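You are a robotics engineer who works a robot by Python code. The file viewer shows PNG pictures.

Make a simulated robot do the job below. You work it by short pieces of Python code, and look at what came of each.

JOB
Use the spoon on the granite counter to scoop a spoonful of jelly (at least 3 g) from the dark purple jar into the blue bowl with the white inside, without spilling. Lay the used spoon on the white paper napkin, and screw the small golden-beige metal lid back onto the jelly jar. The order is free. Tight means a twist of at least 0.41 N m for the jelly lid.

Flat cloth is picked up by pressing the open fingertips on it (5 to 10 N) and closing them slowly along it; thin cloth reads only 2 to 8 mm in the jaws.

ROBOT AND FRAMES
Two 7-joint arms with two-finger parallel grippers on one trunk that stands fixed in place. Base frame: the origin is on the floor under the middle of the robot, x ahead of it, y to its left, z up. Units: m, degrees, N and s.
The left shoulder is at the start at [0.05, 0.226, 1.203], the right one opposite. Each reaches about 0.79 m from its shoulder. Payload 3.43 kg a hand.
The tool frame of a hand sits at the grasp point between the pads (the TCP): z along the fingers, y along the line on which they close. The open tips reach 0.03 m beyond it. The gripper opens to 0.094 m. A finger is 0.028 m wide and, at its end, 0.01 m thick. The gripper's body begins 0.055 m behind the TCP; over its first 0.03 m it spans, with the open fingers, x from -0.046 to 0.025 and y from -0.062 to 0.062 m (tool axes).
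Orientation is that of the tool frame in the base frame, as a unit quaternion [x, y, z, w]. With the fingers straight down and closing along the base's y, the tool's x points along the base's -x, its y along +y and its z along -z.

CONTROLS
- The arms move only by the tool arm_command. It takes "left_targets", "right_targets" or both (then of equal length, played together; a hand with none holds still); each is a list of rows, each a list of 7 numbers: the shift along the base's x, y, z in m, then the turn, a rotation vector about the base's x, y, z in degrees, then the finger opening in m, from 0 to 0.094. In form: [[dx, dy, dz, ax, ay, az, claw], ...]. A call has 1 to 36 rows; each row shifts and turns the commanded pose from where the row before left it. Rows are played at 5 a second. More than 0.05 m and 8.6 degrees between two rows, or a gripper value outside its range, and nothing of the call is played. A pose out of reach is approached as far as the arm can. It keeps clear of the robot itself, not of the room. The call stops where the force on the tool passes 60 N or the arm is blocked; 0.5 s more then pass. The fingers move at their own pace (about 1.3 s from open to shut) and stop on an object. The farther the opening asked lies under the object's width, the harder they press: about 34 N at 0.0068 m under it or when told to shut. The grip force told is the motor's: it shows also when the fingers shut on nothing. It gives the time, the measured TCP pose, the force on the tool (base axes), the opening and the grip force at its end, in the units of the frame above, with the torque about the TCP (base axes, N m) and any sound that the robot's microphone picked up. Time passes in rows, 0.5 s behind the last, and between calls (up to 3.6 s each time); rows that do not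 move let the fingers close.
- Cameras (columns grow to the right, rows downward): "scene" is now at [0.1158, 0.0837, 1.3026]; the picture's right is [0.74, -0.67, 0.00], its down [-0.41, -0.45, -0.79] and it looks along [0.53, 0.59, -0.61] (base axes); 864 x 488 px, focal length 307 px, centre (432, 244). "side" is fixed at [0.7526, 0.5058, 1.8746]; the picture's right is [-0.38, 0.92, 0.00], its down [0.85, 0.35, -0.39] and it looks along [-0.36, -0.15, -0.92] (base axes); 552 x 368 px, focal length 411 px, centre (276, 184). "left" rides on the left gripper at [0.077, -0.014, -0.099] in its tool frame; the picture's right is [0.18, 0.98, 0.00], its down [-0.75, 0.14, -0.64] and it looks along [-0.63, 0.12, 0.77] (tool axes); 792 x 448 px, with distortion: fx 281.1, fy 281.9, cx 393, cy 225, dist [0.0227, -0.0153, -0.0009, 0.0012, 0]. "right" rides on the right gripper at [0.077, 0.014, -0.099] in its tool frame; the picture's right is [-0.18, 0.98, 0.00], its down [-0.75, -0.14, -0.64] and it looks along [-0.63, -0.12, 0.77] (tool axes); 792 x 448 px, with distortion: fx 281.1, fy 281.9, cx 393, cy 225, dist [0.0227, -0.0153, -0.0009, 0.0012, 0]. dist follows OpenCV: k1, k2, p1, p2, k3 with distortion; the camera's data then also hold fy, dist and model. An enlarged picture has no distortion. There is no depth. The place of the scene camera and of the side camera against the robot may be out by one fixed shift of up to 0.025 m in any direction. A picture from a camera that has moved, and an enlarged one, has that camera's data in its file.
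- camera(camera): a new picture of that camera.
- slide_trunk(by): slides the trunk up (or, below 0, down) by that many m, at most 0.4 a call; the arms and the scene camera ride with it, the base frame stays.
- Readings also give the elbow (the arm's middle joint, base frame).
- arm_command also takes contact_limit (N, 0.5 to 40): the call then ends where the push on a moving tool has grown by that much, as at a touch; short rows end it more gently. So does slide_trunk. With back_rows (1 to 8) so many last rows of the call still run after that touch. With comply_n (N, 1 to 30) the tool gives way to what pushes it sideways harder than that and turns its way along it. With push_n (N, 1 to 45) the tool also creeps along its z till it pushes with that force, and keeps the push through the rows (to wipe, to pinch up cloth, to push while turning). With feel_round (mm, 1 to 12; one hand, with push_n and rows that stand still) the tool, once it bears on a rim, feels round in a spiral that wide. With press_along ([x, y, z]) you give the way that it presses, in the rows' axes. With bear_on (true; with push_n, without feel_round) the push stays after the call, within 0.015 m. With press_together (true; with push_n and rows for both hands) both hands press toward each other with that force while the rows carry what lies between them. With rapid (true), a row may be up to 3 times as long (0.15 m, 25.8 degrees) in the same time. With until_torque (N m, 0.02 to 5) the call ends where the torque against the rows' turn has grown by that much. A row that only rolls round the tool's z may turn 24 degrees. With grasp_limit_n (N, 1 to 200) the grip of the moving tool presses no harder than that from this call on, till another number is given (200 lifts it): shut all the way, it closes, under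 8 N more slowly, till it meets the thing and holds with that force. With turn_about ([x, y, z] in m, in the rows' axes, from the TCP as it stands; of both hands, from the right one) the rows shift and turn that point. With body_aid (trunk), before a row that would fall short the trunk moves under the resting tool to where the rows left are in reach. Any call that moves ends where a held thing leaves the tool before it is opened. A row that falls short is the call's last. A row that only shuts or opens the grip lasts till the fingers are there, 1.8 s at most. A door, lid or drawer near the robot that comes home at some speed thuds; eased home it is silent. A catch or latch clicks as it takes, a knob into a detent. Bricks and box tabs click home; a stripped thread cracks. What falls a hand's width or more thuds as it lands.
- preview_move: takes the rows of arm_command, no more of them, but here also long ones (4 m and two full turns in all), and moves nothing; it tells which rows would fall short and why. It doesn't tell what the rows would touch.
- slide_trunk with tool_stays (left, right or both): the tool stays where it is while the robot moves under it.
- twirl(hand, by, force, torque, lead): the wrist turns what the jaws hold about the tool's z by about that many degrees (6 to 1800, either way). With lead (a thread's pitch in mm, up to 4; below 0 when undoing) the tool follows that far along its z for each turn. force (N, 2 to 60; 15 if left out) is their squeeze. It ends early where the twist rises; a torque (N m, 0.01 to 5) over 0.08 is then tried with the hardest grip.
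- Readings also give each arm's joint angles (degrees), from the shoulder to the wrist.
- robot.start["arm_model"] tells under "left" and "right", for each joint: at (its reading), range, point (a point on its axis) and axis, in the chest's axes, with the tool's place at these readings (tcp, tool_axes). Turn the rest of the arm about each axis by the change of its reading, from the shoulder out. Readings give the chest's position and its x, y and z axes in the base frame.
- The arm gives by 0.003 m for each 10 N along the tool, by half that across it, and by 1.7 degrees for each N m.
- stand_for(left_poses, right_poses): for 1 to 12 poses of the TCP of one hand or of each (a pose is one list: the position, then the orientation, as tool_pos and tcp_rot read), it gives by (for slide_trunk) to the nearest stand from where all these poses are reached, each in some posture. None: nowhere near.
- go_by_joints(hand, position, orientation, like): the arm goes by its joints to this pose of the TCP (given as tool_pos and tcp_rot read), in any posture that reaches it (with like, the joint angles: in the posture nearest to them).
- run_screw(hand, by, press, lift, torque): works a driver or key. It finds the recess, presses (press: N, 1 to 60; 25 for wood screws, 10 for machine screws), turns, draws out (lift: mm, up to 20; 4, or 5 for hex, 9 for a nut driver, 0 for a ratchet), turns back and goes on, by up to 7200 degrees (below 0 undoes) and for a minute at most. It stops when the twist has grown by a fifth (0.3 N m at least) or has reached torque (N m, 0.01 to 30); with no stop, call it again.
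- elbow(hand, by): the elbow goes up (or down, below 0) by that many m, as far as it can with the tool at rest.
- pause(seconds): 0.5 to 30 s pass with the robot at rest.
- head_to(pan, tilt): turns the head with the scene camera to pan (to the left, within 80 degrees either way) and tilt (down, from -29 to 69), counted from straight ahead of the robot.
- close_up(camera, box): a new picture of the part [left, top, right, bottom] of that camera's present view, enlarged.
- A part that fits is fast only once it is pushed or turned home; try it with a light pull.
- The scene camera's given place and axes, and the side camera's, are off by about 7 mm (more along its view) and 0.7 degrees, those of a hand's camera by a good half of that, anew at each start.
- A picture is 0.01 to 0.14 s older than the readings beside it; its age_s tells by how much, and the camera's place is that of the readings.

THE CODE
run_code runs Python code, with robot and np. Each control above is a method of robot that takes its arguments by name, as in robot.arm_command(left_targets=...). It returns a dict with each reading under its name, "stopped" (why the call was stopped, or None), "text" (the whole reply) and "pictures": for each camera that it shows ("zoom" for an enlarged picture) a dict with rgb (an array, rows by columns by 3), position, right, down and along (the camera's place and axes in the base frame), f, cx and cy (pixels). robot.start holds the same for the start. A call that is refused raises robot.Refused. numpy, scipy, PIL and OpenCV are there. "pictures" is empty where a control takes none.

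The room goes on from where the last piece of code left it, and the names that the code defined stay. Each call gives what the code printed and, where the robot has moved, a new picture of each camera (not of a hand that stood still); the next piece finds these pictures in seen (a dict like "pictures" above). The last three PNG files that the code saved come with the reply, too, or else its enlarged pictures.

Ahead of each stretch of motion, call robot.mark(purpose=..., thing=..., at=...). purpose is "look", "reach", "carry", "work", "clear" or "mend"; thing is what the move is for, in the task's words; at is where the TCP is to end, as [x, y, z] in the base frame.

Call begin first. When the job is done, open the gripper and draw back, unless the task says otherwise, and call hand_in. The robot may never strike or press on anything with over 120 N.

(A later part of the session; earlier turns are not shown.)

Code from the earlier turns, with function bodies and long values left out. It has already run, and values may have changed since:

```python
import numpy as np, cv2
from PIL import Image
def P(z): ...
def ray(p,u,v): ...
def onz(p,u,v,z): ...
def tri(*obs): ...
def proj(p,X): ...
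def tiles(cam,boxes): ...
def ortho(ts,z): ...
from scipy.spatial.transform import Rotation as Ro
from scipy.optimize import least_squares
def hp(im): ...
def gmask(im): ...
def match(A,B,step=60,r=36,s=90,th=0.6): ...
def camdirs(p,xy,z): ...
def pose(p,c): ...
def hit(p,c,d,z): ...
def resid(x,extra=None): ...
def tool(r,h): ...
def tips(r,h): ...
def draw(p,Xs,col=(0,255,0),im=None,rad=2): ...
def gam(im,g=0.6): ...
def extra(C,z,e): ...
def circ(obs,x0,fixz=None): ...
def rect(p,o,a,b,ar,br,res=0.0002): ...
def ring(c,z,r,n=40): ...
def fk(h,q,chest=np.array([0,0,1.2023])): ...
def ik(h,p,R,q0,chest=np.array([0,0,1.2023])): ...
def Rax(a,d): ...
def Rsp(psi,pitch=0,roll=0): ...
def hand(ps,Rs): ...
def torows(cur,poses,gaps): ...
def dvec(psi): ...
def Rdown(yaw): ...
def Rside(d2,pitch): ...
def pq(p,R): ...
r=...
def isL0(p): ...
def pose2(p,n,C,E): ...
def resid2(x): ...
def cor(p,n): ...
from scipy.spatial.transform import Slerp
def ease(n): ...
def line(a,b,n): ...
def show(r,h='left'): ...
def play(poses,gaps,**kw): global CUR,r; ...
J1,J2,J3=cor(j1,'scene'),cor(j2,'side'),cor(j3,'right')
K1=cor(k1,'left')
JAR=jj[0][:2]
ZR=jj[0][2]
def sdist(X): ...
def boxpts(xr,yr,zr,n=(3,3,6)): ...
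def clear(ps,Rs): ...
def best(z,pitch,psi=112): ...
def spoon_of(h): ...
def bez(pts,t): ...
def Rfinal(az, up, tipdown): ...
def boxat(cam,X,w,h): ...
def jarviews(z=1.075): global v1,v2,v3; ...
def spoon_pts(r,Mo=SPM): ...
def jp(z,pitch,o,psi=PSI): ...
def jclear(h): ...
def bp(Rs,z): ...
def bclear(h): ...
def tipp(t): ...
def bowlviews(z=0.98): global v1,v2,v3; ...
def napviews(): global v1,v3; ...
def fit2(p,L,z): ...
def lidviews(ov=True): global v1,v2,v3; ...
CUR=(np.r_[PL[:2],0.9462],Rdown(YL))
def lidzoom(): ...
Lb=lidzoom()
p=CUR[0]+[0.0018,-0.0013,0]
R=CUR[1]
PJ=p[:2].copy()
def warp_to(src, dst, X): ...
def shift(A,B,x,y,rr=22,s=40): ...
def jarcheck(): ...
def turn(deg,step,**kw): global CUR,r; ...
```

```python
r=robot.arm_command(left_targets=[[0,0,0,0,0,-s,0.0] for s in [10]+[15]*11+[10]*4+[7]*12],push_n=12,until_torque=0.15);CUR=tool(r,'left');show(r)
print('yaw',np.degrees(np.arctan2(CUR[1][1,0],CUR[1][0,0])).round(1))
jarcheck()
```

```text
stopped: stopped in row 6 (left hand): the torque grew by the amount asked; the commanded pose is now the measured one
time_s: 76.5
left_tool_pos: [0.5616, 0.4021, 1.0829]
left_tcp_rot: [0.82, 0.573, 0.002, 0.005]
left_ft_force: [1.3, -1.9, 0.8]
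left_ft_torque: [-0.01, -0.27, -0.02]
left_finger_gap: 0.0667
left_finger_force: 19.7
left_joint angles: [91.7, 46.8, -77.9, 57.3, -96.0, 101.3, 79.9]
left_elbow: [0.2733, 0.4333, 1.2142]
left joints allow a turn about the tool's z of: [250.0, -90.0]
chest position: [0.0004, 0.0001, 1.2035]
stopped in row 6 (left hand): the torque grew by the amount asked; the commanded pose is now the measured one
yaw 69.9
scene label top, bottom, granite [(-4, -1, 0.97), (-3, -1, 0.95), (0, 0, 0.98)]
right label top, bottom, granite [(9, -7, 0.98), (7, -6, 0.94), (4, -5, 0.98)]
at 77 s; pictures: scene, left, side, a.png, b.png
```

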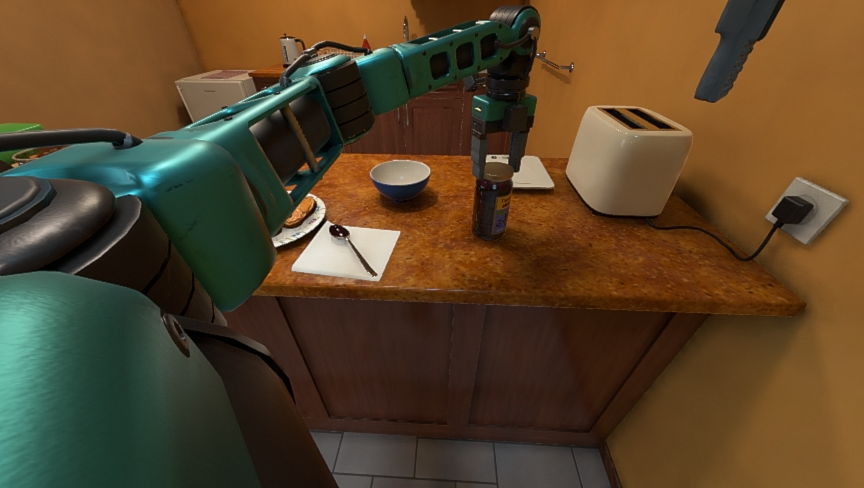

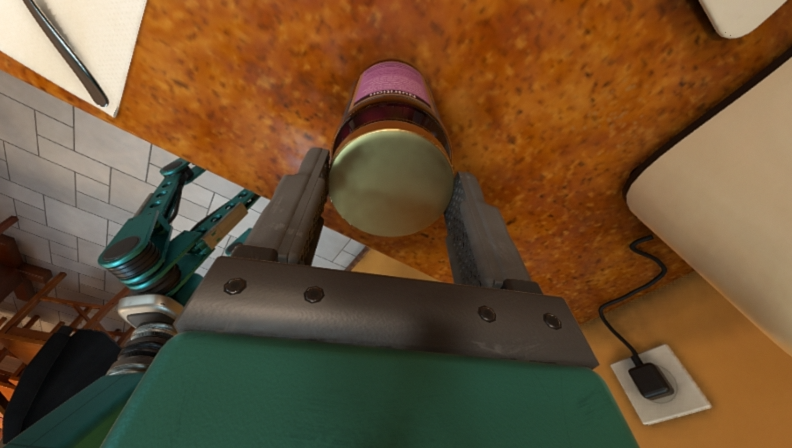

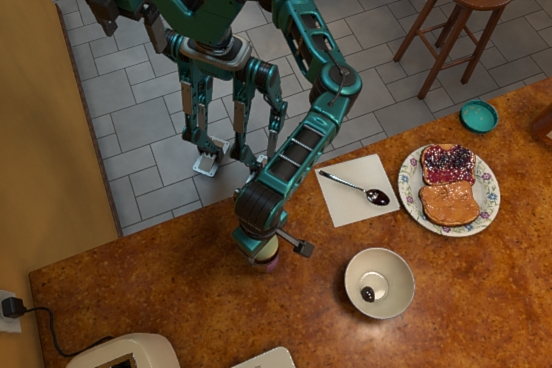

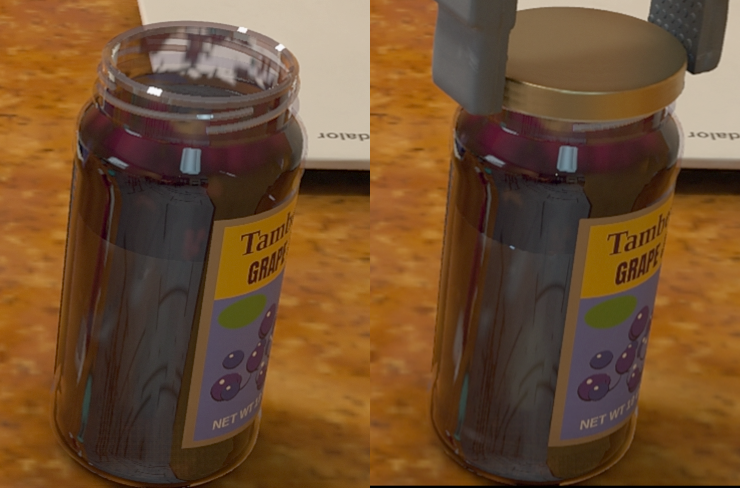

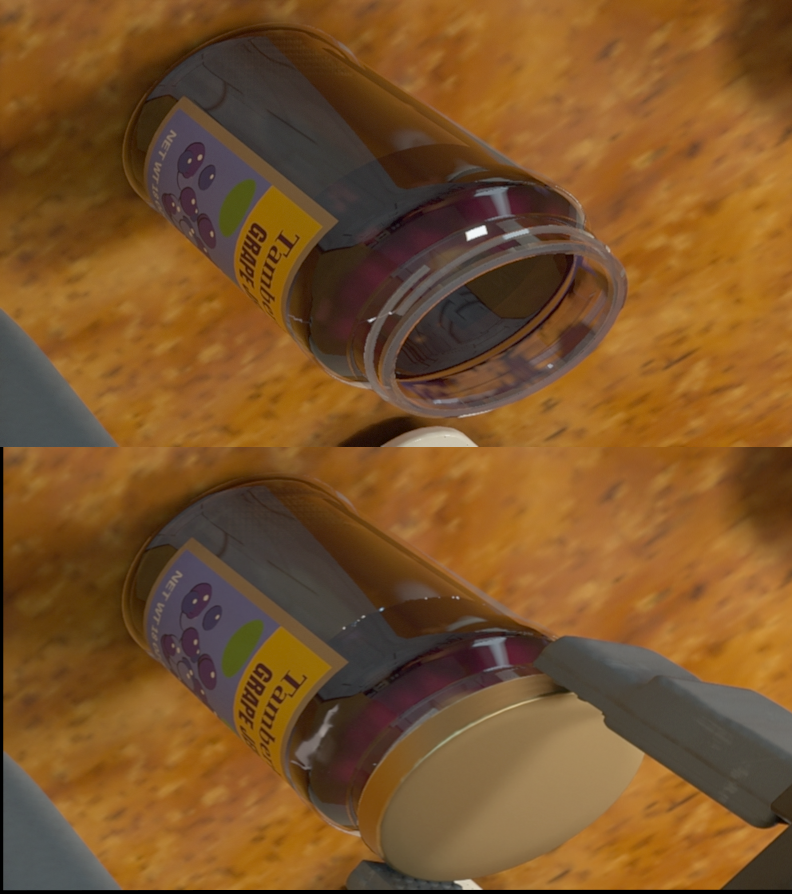

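```python
X=np.r_[JAR,1.052];v1=boxat('scene',X,72,41);v2=boxat('right',X,100,57);v3=boxat('side',X,60,40);Ld=lidzoom()
Image.fromarray(gam(v1['rgb'],.7)).save('a.png');Image.fromarray(gam(v2['rgb'],.7)).save('b.png')
Image.fromarray(np.vstack([Lb['rgb'],Ld['rgb']])).save('c.png')
```

```text
at 77 s; pictures: a.png, b.png, c.png
```

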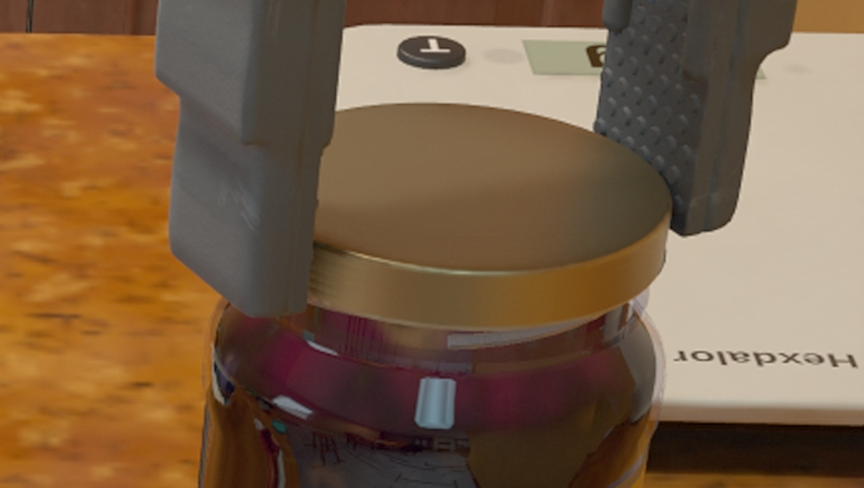

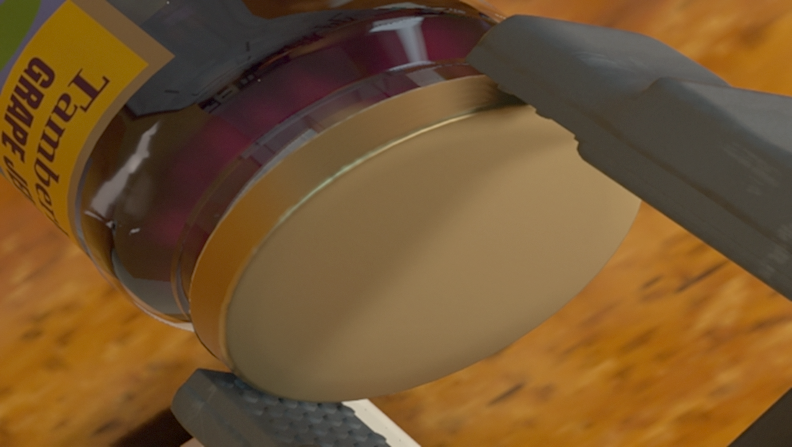

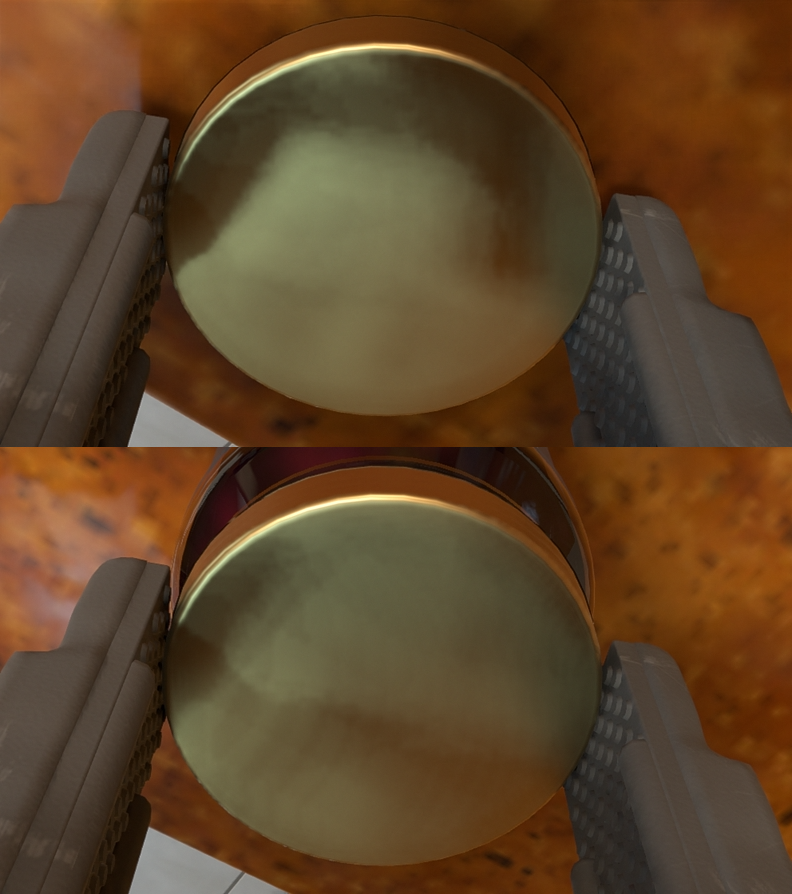

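```python
def circ3(obs,rad,x0):
    def f(x):
        n=np.array([x[3],x[4],1]);out=[]
        for p,L in obs:
            for u,v in L:
                o,d=ray(p,u,v);Q=o+d*((x[:3]-o)@n)/(d@n);out.append(np.linalg.norm(Q-x[:3])-rad)
        return out
    s=least_squares(f,x0,x_scale=.01);return s.x[:3],np.degrees(s.x[3:]),np.std(s.fun)*1000
k=v2['f']/J3['f']
print(circ3([(v1,[(340,112),(430,102),(520,112),(600,136),(655,170),(672,204),(630,250),(560,267),(480,273),(400,265),(330,247)]),
 (v2,[(u-4*k,v+5*k) for u,v in [(226,335),(245,383),(320,402),(420,385),(520,338),(600,270),(635,218),(500,106),(420,132),(330,180),(260,245)]])],0.0322,np.r_[JAR,1.06,0,0]),ZR)
im=gam(v1['rgb'],.7);im=draw(v1,ring(JAR+[.0015,-.0012],ZR,.0305),(0,255,255),im=im,rad=1)
Image.fromarray(np.vstack([im,gam(warp_to(J1,v1,np.r_[JAR,1.05]),.7)])).save('a.png')
```

```text
(array([0.5594, 0.4013, 1.062 ]), array([-0.397 , -0.2461]), np.float64(0.36540277912862185)) 1.0573569962638536
at 77 s; pictures: a.png
```

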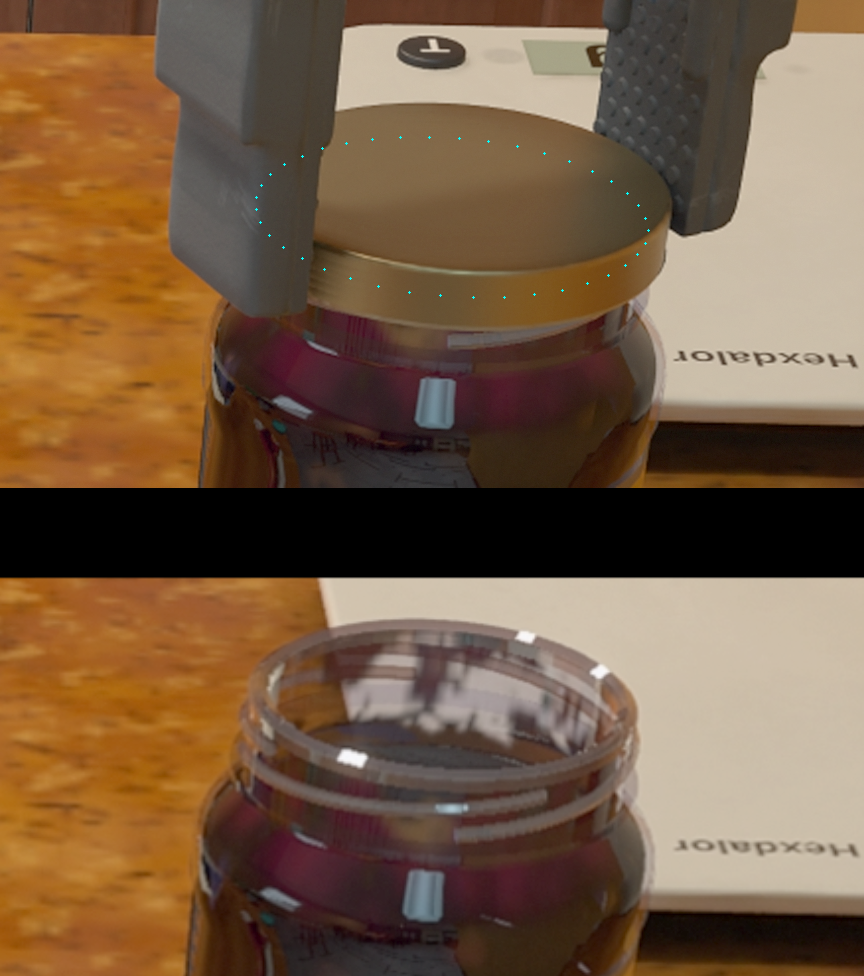

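```python
yw=np.degrees(np.arctan2(CUR[1][1,0],CUR[1][0,0]))
first=torows(CUR,[(CUR[0]+[0.0007,-0.0009,0],Rdown(yw))],0.0)
rows=first+[[0,0,0,0,0,0,0.0]]*5+[[0,0,0,0,0,-1.5,0.0]]*8
r=robot.arm_command(left_targets=rows,push_n=32,until_torque=0.6,grasp_limit_n=200);CUR=tool(r,'left');show(r)
print('yaw',np.degrees(np.arctan2(CUR[1][1,0],CUR[1][0,0])).round(1))
jarcheck()
```

```text
stopped: None
time_s: 80.0
left_tool_pos: [0.5607, 0.4002, 1.0811]
left_tcp_rot: [0.869, 0.495, 0.005, 0.0]
left_ft_force: [-0.1, 1.3, 32.0]
left_ft_torque: [0.05, -0.01, 0.42]
left_finger_gap: 0.0664
left_finger_force: 33.3
left_joint angles: [91.5, 46.3, -78.1, 56.8, -96.5, 101.0, 69.3]
left_elbow: [0.2756, 0.4292, 1.2141]
left joints allow a turn about the tool's z of: [240.0, -100.0]
chest position: [-0.0019, -0.0014, 1.2045]
yaw 59.3
scene label top, bottom, granite [(-7, 1, 0.96), (-6, 1, 0.93), (0, 0, 0.99)]
right label top, bottom, granite [(14, -3, 0.97), (11, -3, 0.93), (8, 2, 0.97)]
at 80 s; pictures: scene, left, side, a.png, b.png
```

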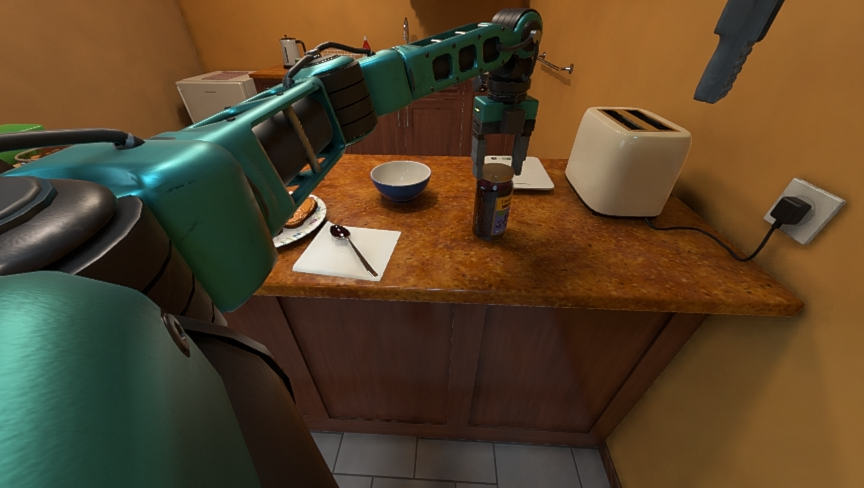

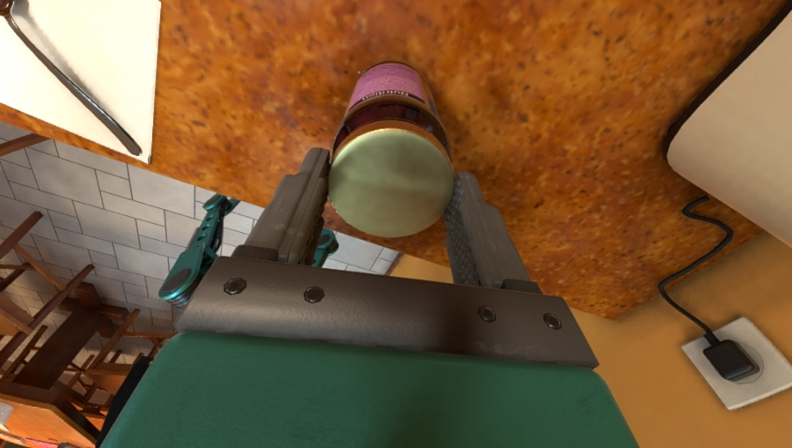

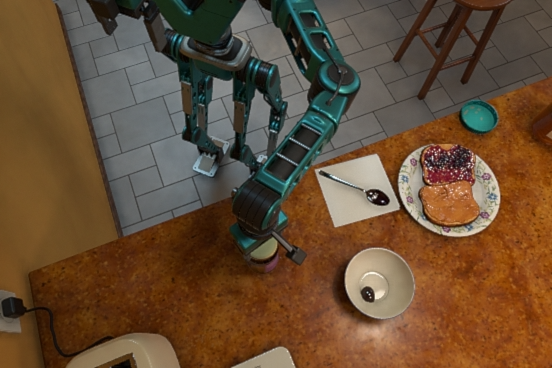

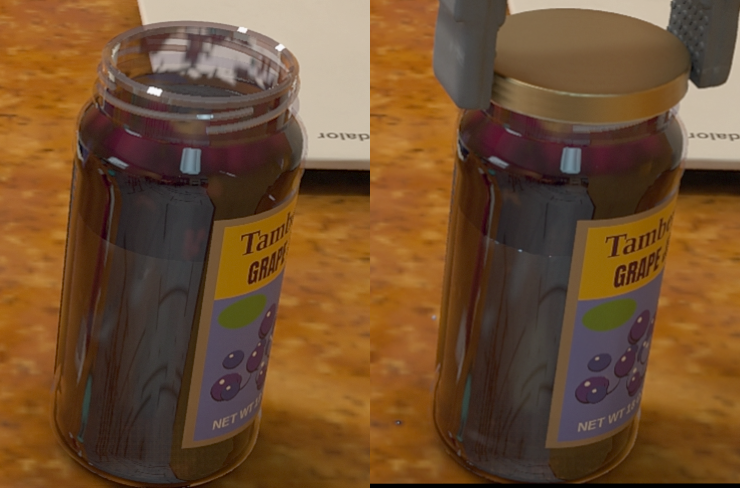

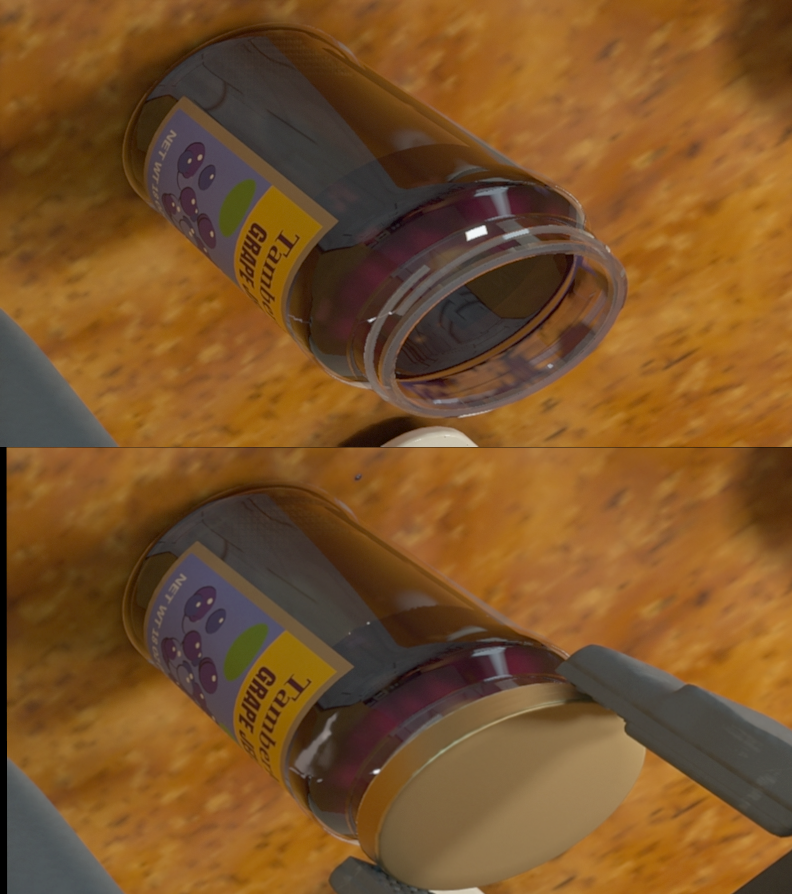

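```python
d1=boxat('scene',np.r_[JAR+[-.04,.03],0.95],90,51);d2=cor(robot.close_up(camera='left',box=[320,40,470,140]),'left');d3=boxat('side',np.r_[JAR+[-.02,.04],0.92],90,60)
Image.fromarray(gam(d1['rgb'],.7)).save('a.png');Image.fromarray(gam(d2['rgb'],.7)).save('b.png');Image.fromarray(gam(d3['rgb'],.7)).save('c.png')
```

```text
at 80 s; pictures: a.png, b.png, c.png
```

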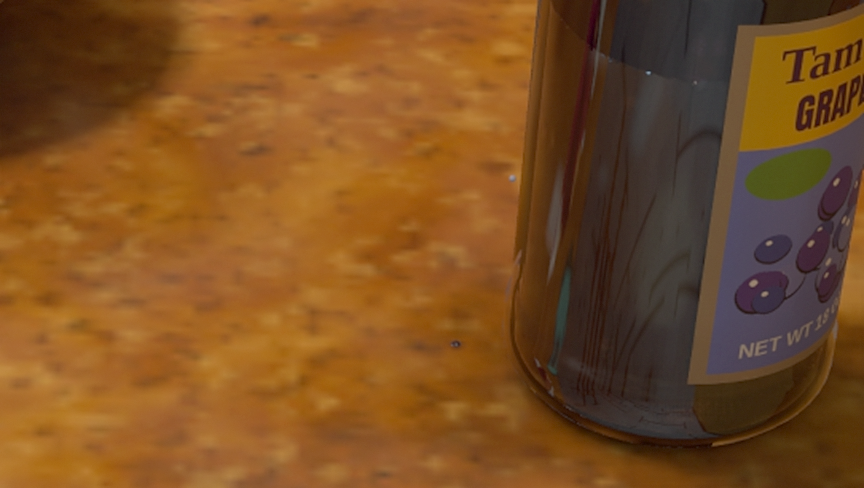

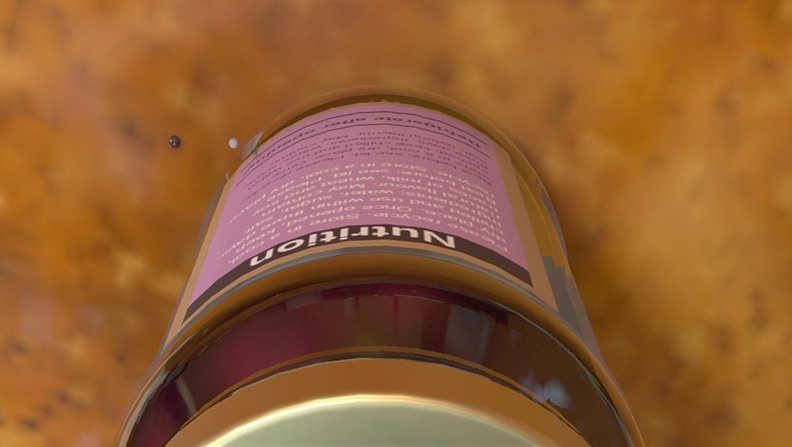

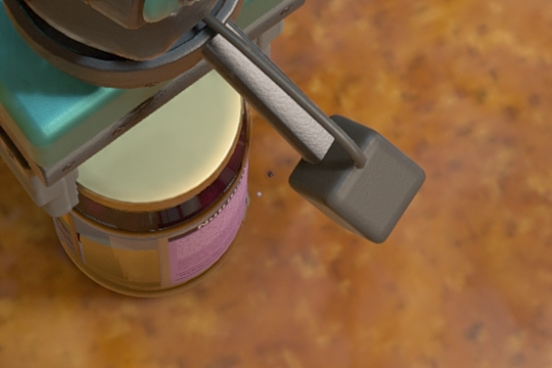

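```python
print(tri((d1,456,344),(d2,174,142),(d3,269,174)));print(tri((d1,512,178),(d2,234,143),(d3,259,194)))
def cylhit(p,u,v,c,rad=0.0368):
    o,d=ray(p,u,v);a=d[:2]@d[:2];b=(o[:2]-c)@d[:2];cc=(o[:2]-c)@(o[:2]-c)-rad**2;t=(-b-np.sqrt(b*b-a*cc))/a;Q=o+d*t;return np.degrees(np.arctan2(*(Q[:2]-c)[::-1])).round(1),Q[2].round(3)
print(cylhit(J1,431,448,JAR+[.0006,-.0009]),cylhit(d1,688,384,JAR+[.0025,-.0018]))
```

```text
(array([0.5316, 0.4377, 0.9152]), [0.2, 0.2, 0.3])
(array([0.5484, 0.4395, 0.9518]), [0.3, 0.3, 0.1])
(np.float64(-128.9), np.float64(0.937)) (np.float64(-134.8), np.float64(0.936))
at 80 s; pictures: none, as the robot has not moved
```

```python
rows=[[0,0,0,0,0,0,0.0]]*3+[[0,0,0,0,0,-1.5,0.0]]*7
r=robot.arm_command(left_targets=rows,push_n=45,until_torque=0.5);CUR=tool(r,'left');show(r)
print('yaw',np.degrees(np.arctan2(CUR[1][1,0],CUR[1][0,0])).round(1))
jarcheck()
d1=boxat('scene',np.r_[JAR+[-.04,.03],0.95],90,51);d2=cor(robot.close_up(camera='left',box=[320,40,470,140]),'left')
Image.fromarray(gam(d1['rgb'],.7)).save('b.png');Image.fromarray(np.vstack([gam(d2['rgb'],.7),lidzoom()['rgb']])).save('c.png')
```

```text
stopped: None
time_s: 82.5
left_tool_pos: [0.5611, 0.4004, 1.0734]
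left_tcp_rot: [0.911, 0.413, 0.007, 0.003]
left_ft_force: [0.3, 1.4, 42.3]
left_ft_torque: [0.11, -0.02, 0.52]
left_finger_gap: 0.0658
left_finger_force: 32.3
left_joint angles: [90.5, 46.7, -78.2, 57.4, -96.4, 99.8, 58.9]
left_elbow: [0.272, 0.4327, 1.2086]
left joints allow a turn about the tool's z of: [230.0, -110.0]
chest position: [-0.0047, -0.0021, 1.2034]
yaw 48.8
scene label top, bottom, granite [(-8, 1, 0.96), (-7, 1, 0.92), (0, 0, 0.99)]
right label top, bottom, granite [(12, -7, 0.97), (9, -7, 0.92), (5, -1, 0.98)]
at 83 s; pictures: scene, left, side, a.png, b.png, c.png
```

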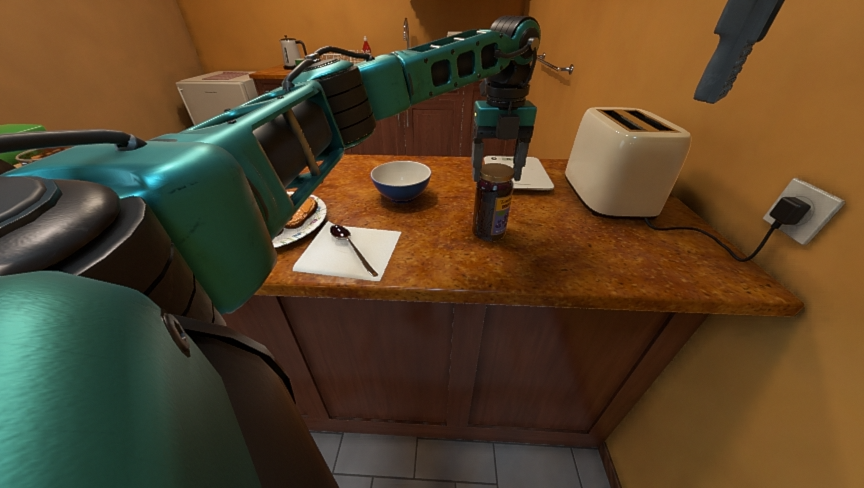

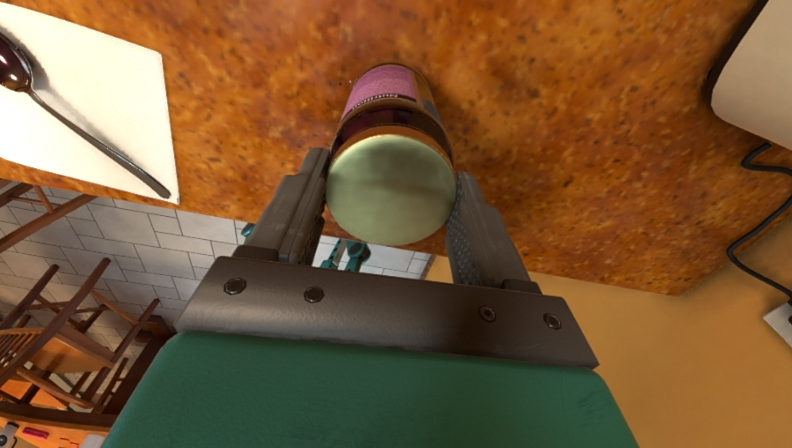

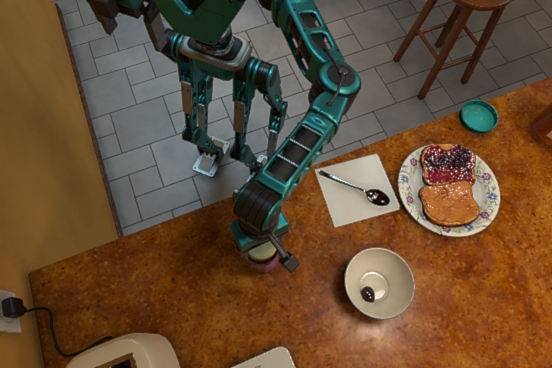

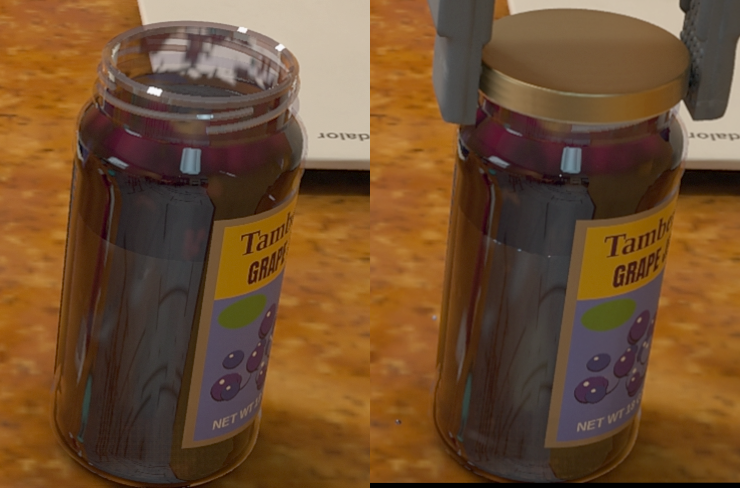

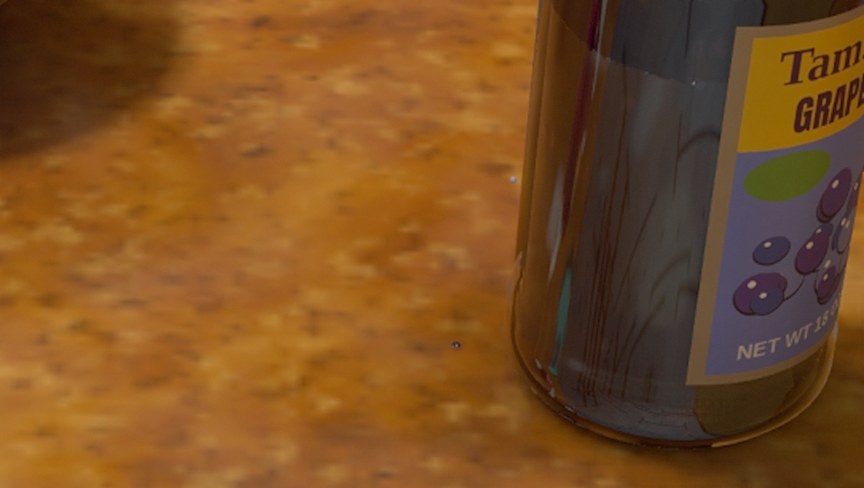

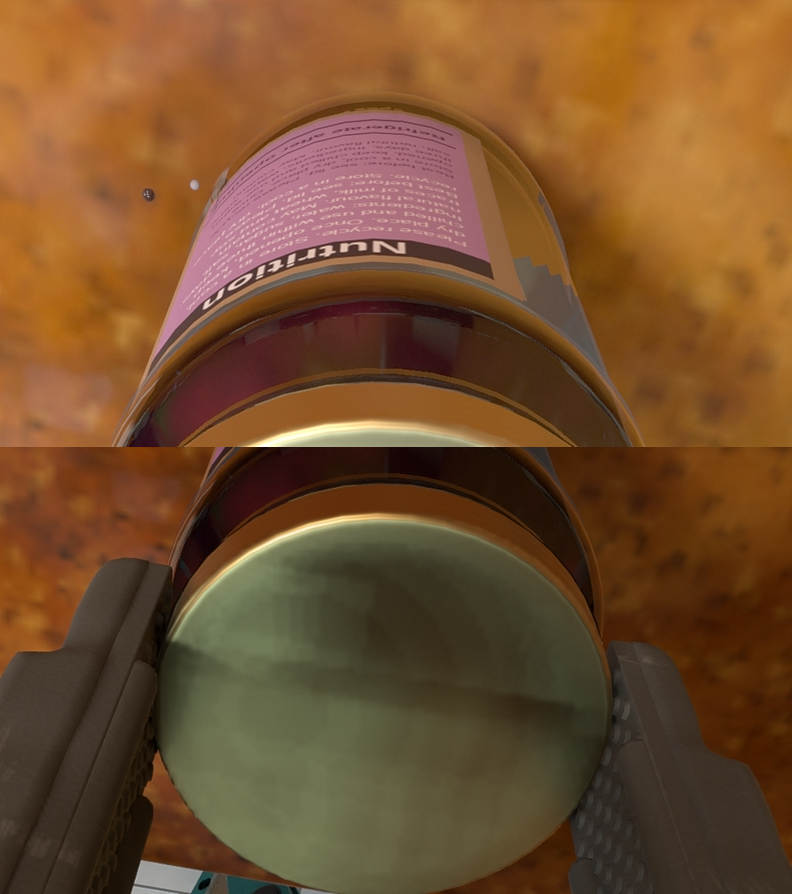

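```python
rows=[[0,0,0,0,0,-1.5,0.0]]*5
r=robot.arm_command(left_targets=rows,push_n=37,until_torque=0.3);CUR=tool(r,'left');show(r)
print('yaw',np.degrees(np.arctan2(CUR[1][1,0],CUR[1][0,0])).round(1))
jarcheck()
```

```text
stopped: None
time_s: 83.8
left_tool_pos: [0.5613, 0.4003, 1.0729]
left_tcp_rot: [0.935, 0.355, 0.008, 0.002]
left_ft_force: [0.0, 0.9, 36.5]
left_ft_torque: [0.08, -0.11, 0.56]
left_finger_gap: 0.0658
left_finger_force: 32.1
left_joint angles: [90.6, 46.8, -78.3, 57.7, -96.4, 99.6, 51.8]
left_elbow: [0.273, 0.4344, 1.211]
left joints allow a turn about the tool's z of: [220.0, -120.0]
chest position: [-0.0044, -0.0018, 1.2034]
yaw 41.6
scene label top, bottom, granite [(-22, 1, 0.94), (-20, 2, 0.9), (0, 0, 0.99)]
right label top, bottom, granite [(25, -17, 0.95), (20, -17, 0.88), (5, -1, 0.98)]
at 84 s; pictures: scene, left, side, a.png, b.png
```

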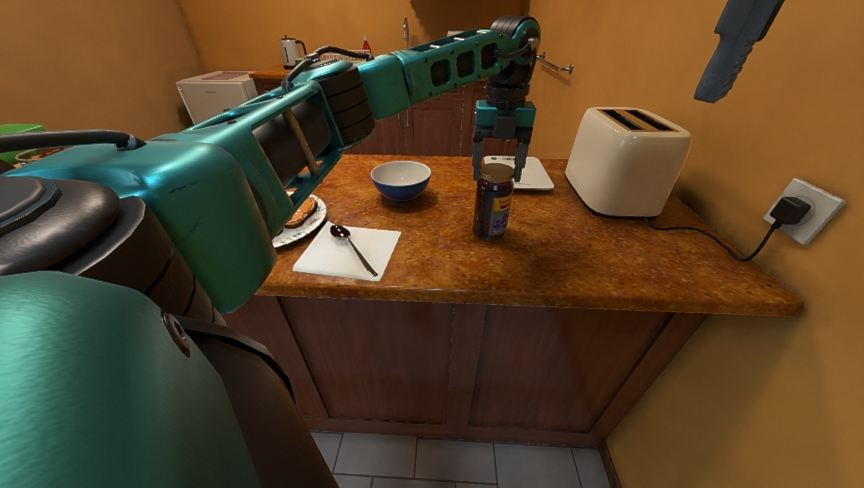

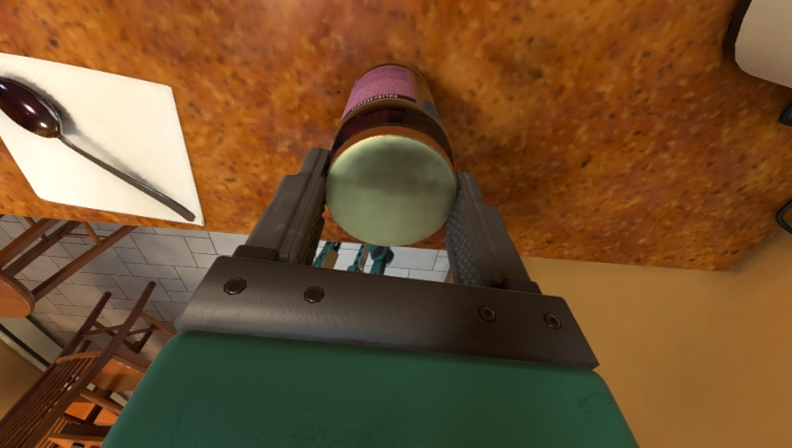

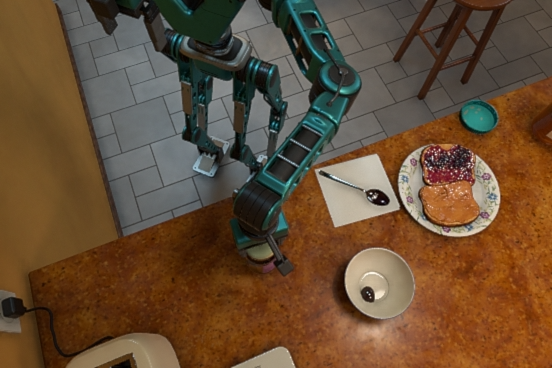

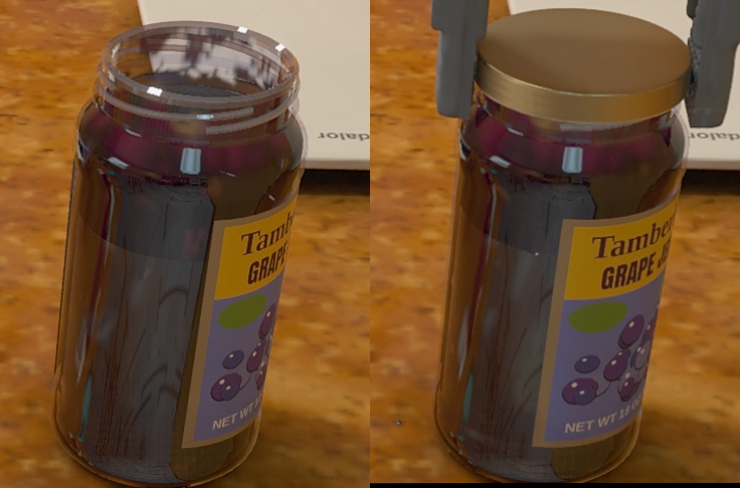

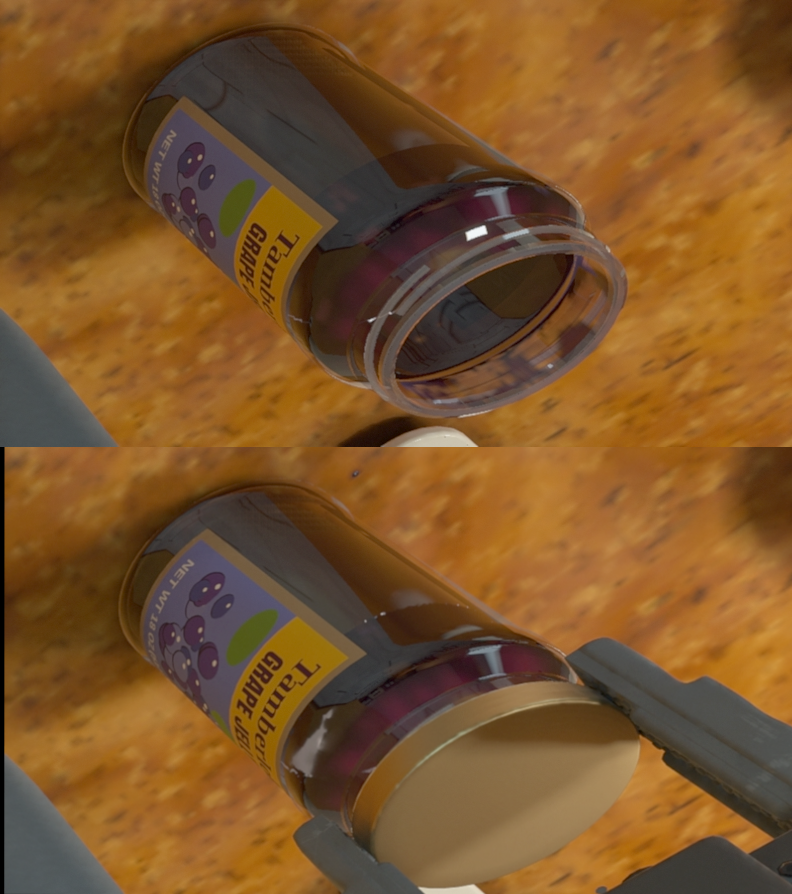

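```python
def unroll(p,c,rad=0.0312,az=(0,360),zr=(1.066,1.036)):
    A,Z=np.meshgrid(np.radians(np.arange(*az,0.25)),np.arange(*zr,-0.000125))
    D=np.stack([c[0]+rad*np.cos(A),c[1]+rad*np.sin(A),Z],-1)-p['position']
    w=D@p['along'];u=p['f']*(D@p['right'])/w+p['cx']-.5;v=p['f']*(D@p['down'])/w+p['cy']-.5
    im=gam(cv2.remap(p['rgb'],u.astype(np.float32),v.astype(np.float32),cv2.INTER_CUBIC),.6)
    im[(D[...,0]*np.cos(A)+D[...,1]*np.sin(A))>0]=0
    im[int((zr[0]-ZR)/0.000125),::6]=(0,255,0)
    return im
n1=boxat('scene',np.r_[JAR,1.052],144,81)
Image.fromarray(np.vstack([unroll(J1,JAR+[.0006,-.0009]),unroll(J3,JAR+[.0006,-.0005]),unroll(K1,JAR+[-.001,0]),unroll(n1,JAR+[.003,-.002],0.0325)])).save('a.png')
```

```text
at 84 s; pictures: a.png
```

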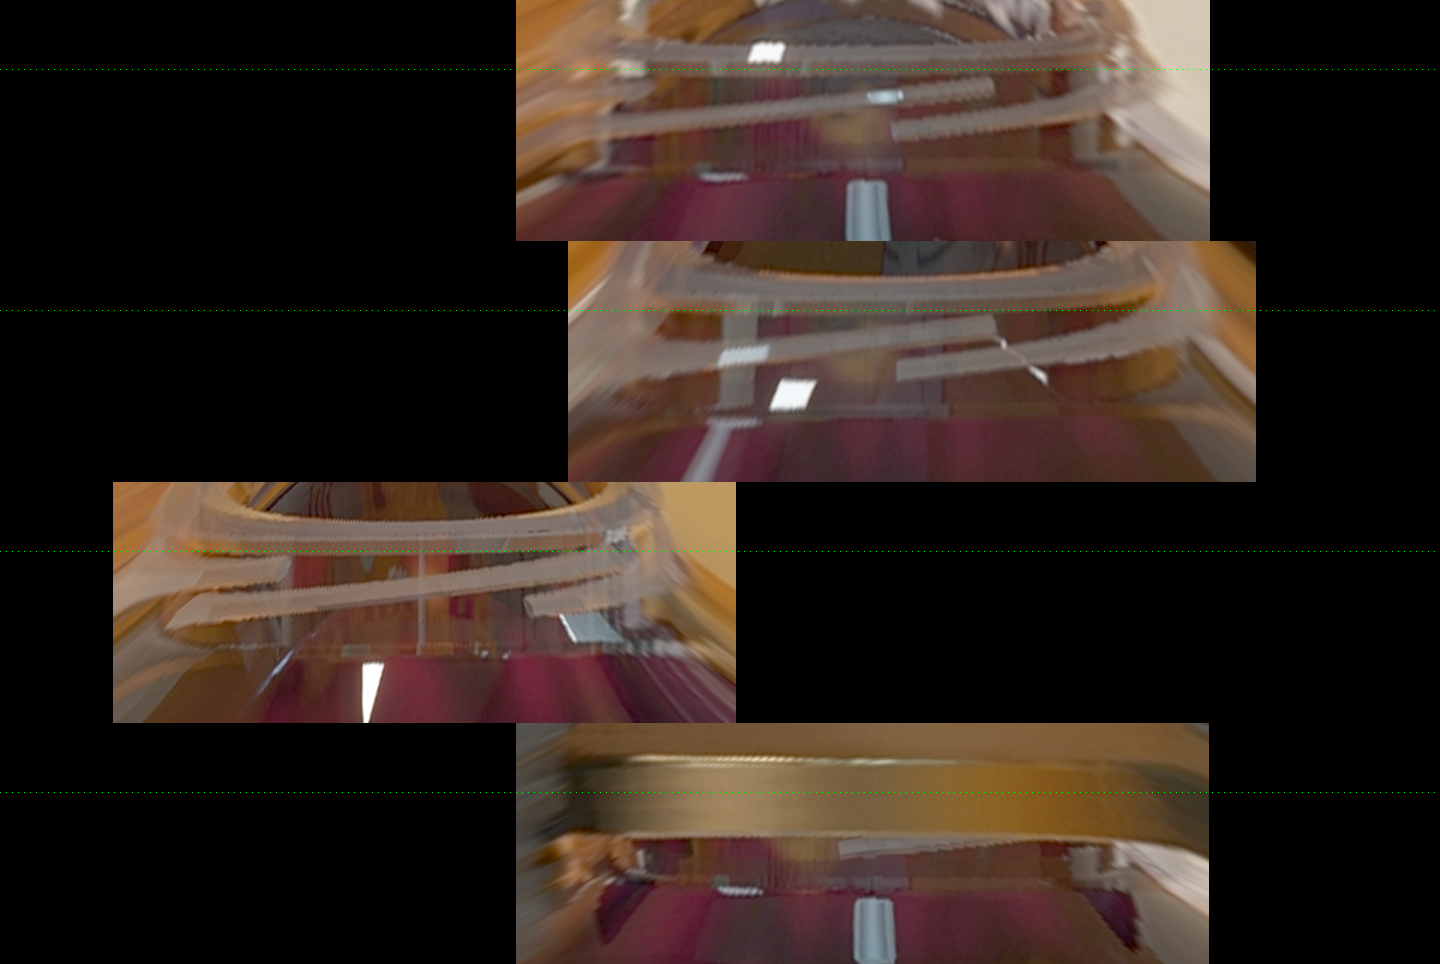

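```python
r=robot.pause(seconds=0.5);print(r['text'])
J2P=np.array([0.525,0.302]);dR=dvec(62)[:2];RR=Rside(dR,8);print(RR)
GRP=np.r_[J2P,0.975]-0.008*RR[:,2];PRE=GRP-0.075*RR[:,2]
CR=tool(r,'right')
sl=Slerp([0,1],Ro.from_matrix([CR[1],RR]));print(np.degrees(Ro.from_matrix(RR@CR[1].T).as_rotvec()))
rp=[(bez([CR[0],CR[0]+[0.06,0.0,-0.08],PRE-0.06*RR[:,2]+[0,0,0.03],PRE],t),sl(min(t,1)).as_matrix()) for t in ease(24)]
q=np.array(r['right_joint angles'])
for h in rp[1::2]+[(GRP,RR)]:
    q,e=ik('right',*h,q);k=fk('right',q)[2];print(h[0].round(3),q.round(0),round(e,1),'elbow',k[3].round(2),'wrist',k[5].round(3))
print(robot.preview_move(right_targets=torows(CR,rp+[(GRP,RR)],0.094))['text'])
```

```text
time_s: 84.7
left_tool_pos: [0.5613, 0.4003, 1.0729]
left_tcp_rot: [0.936, 0.353, 0.008, 0.003]
left_ft_force: [-0.7, 1.6, 36.3]
left_mean force: [0.28, 0.54, 36.04]
left_ft_torque: [0.09, -0.13, 0.47]
left_finger_gap: 0.0658
left_finger_force: 32.1
left_joint angles: [90.6, 46.9, -78.3, 57.7, -96.3, 99.6, 51.5]
left_elbow: [0.273, 0.4344, 1.211]
right_tool_pos: [0.3377, 0.0582, 1.291]
right_tcp_rot: [0.0, 1.0, 0.002, 0.001]
right_ft_force: [0.4, -0.8, 0.5]
right_mean force: [0.27, -0.38, 0.32]
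right_ft_torque: [-0.02, 0.01, 0.01]
right_finger_gap: 0.0938
right_finger_force: 0.1
right_joint angles: [127.0, 2.1, -81.5, 77.3, -54.7, 105.5, -97.0]
right_elbow: [0.291, -0.214, 1.3872]
trunk travel left (down, up): [-0.231, 0.035]
chest position: [-0.0044, -0.0018, 1.2034]
chest axes: [[1.0, 0.0, 0.0034], [0.0, 1.0, 0.0023], [-0.0034, -0.0023, 1.0]]
head pan, tilt: [47.8, 37.4]
[[ 0.0653  0.8829  0.4649]
 [ 0.1229 -0.4695  0.8744]
 [ 0.9903  0.     -0.1392]]
[ 81.8913  49.4617 -94.0467]
[0.347 0.059 1.278] [126.   5. -84.  79. -52. 100. -94.] 0.0 elbow [ 0.29 -0.23  1.38] wrist [0.354 0.044 1.467]
[0.359 0.063 1.258] [123.   8. -86.  82. -51.  93. -89.] 0.0 elbow [ 0.3  -0.25  1.37] wrist [0.375 0.028 1.444]
[0.374 0.071 1.231] [119.  11. -87.  85. -51.  84. -83.] 0.0 elbow [ 0.31 -0.26  1.35] wrist [0.396 0.012 1.41 ]
[0.39  0.085 1.199] [114.  14. -89.  88. -53.  73. -77.] 0.0 elbow [ 0.32 -0.28  1.32] wrist [ 0.416 -0.001  1.366]
[0.407 0.103 1.162] [107.  16. -91.  90. -55.  60. -71.] 0.0 elbow [ 0.33 -0.29  1.29] wrist [ 0.43  -0.01   1.313]
[0.424 0.124 1.123] [101.  16. -94.  92. -59.  46. -64.] 0.0 elbow [ 0.34 -0.29  1.26] wrist [ 0.438 -0.013  1.254]
[0.44  0.147 1.086] [ 95.  15. -97.  91. -63.  32. -56.] 0.0 elbow [ 0.35 -0.29  1.22] wrist [ 0.44  -0.009  1.195]
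[0.454 0.17  1.053] [  91.   13. -103.   90.  -66.   16.  -47.] 0.0 elbow [ 0.35 -0.27  1.2 ] wrist [0.435 0.002 1.139]
[0.466 0.191 1.026] [  91.    7. -113.   87.  -59.   -2.  -44.] 0.0 elbow [ 0.35 -0.25  1.2 ] wrist [0.427 0.017 1.092]
[0.475 0.208 1.006] [  88.    3. -116.   84.  -50.  -14.  -46.] 0.0 elbow [ 0.35 -0.22  1.18] wrist [0.417 0.034 1.055]
[0.482 0.221 0.994] [  83.    0. -115.   80.  -45.  -21.  -48.] 0.0 elbow [ 0.35 -0.21  1.16] wrist [0.406 0.05  1.029]
[0.486 0.229 0.987] [  79.   -1. -113.   78.  -42.  -26.  -49.] 0.0 elbow [ 0.35 -0.2   1.13] wrist [0.398 0.063 1.013]
[0.521 0.295 0.976] [  70.  -16. -103.   50.  -64.  -13.  -36.] 0.0 elbow [ 0.32 -0.13  1.1 ] wrist [0.433 0.129 1.003]
every row is in reach
at 85 s; pictures: scene, side
```

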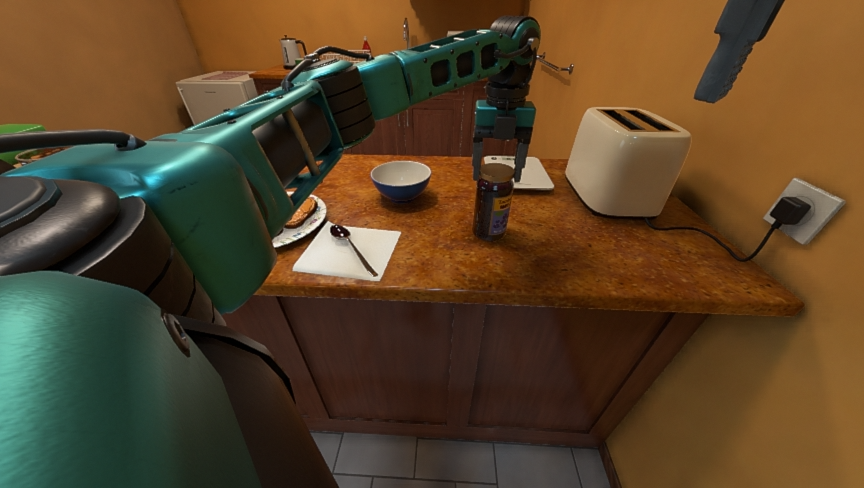

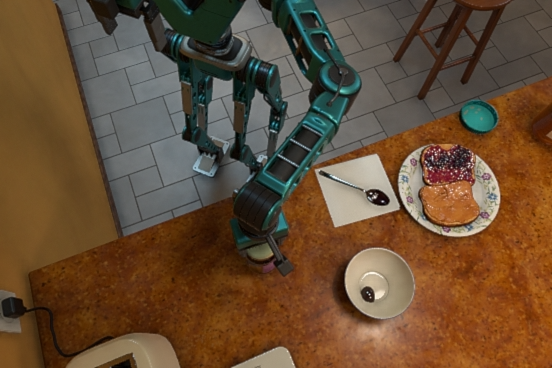

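```python
robot.mark(purpose='work',thing='golden-beige metal lid',at=[0.561,0.400,1.079])
r=robot.arm_command(left_targets=[[0,0,d,0,0,0,0.0] for d in (0.003,0.004,0.004,0.003,0.003,0.002)]+[[0,0,0,0,0,0,0.0]]*2);show(r)
jarcheck()
```

```text
stopped: None
time_s: 86.3
left_tool_pos: [0.5616, 0.4, 1.0733]
left_tcp_rot: [0.939, 0.343, 0.001, 0.002]
left_ft_force: [0.0, -2.6, 4.8]
left_mean force: [0.29, -2.27, 5.43]
left_ft_torque: [-0.27, -0.28, -0.04]
left_finger_gap: 0.0658
left_finger_force: 31.5
left_joint angles: [90.9, 46.6, -78.4, 57.2, -96.0, 100.5, 50.3]
left_elbow: [0.2733, 0.4342, 1.2099]
left joints allow a turn about the tool's z of: [220.0, -120.0]
chest position: [0.0007, -0.001, 1.2036]
scene label top, bottom, granite [(-26, -1, 0.94), (-24, 0, 0.9), (0, 0, 0.99)]
right label top, bottom, granite [(27, -17, 0.94), (21, -17, 0.86), (2, 1, 0.98)]
at 86 s; pictures: scene, side, a.png, b.png
```

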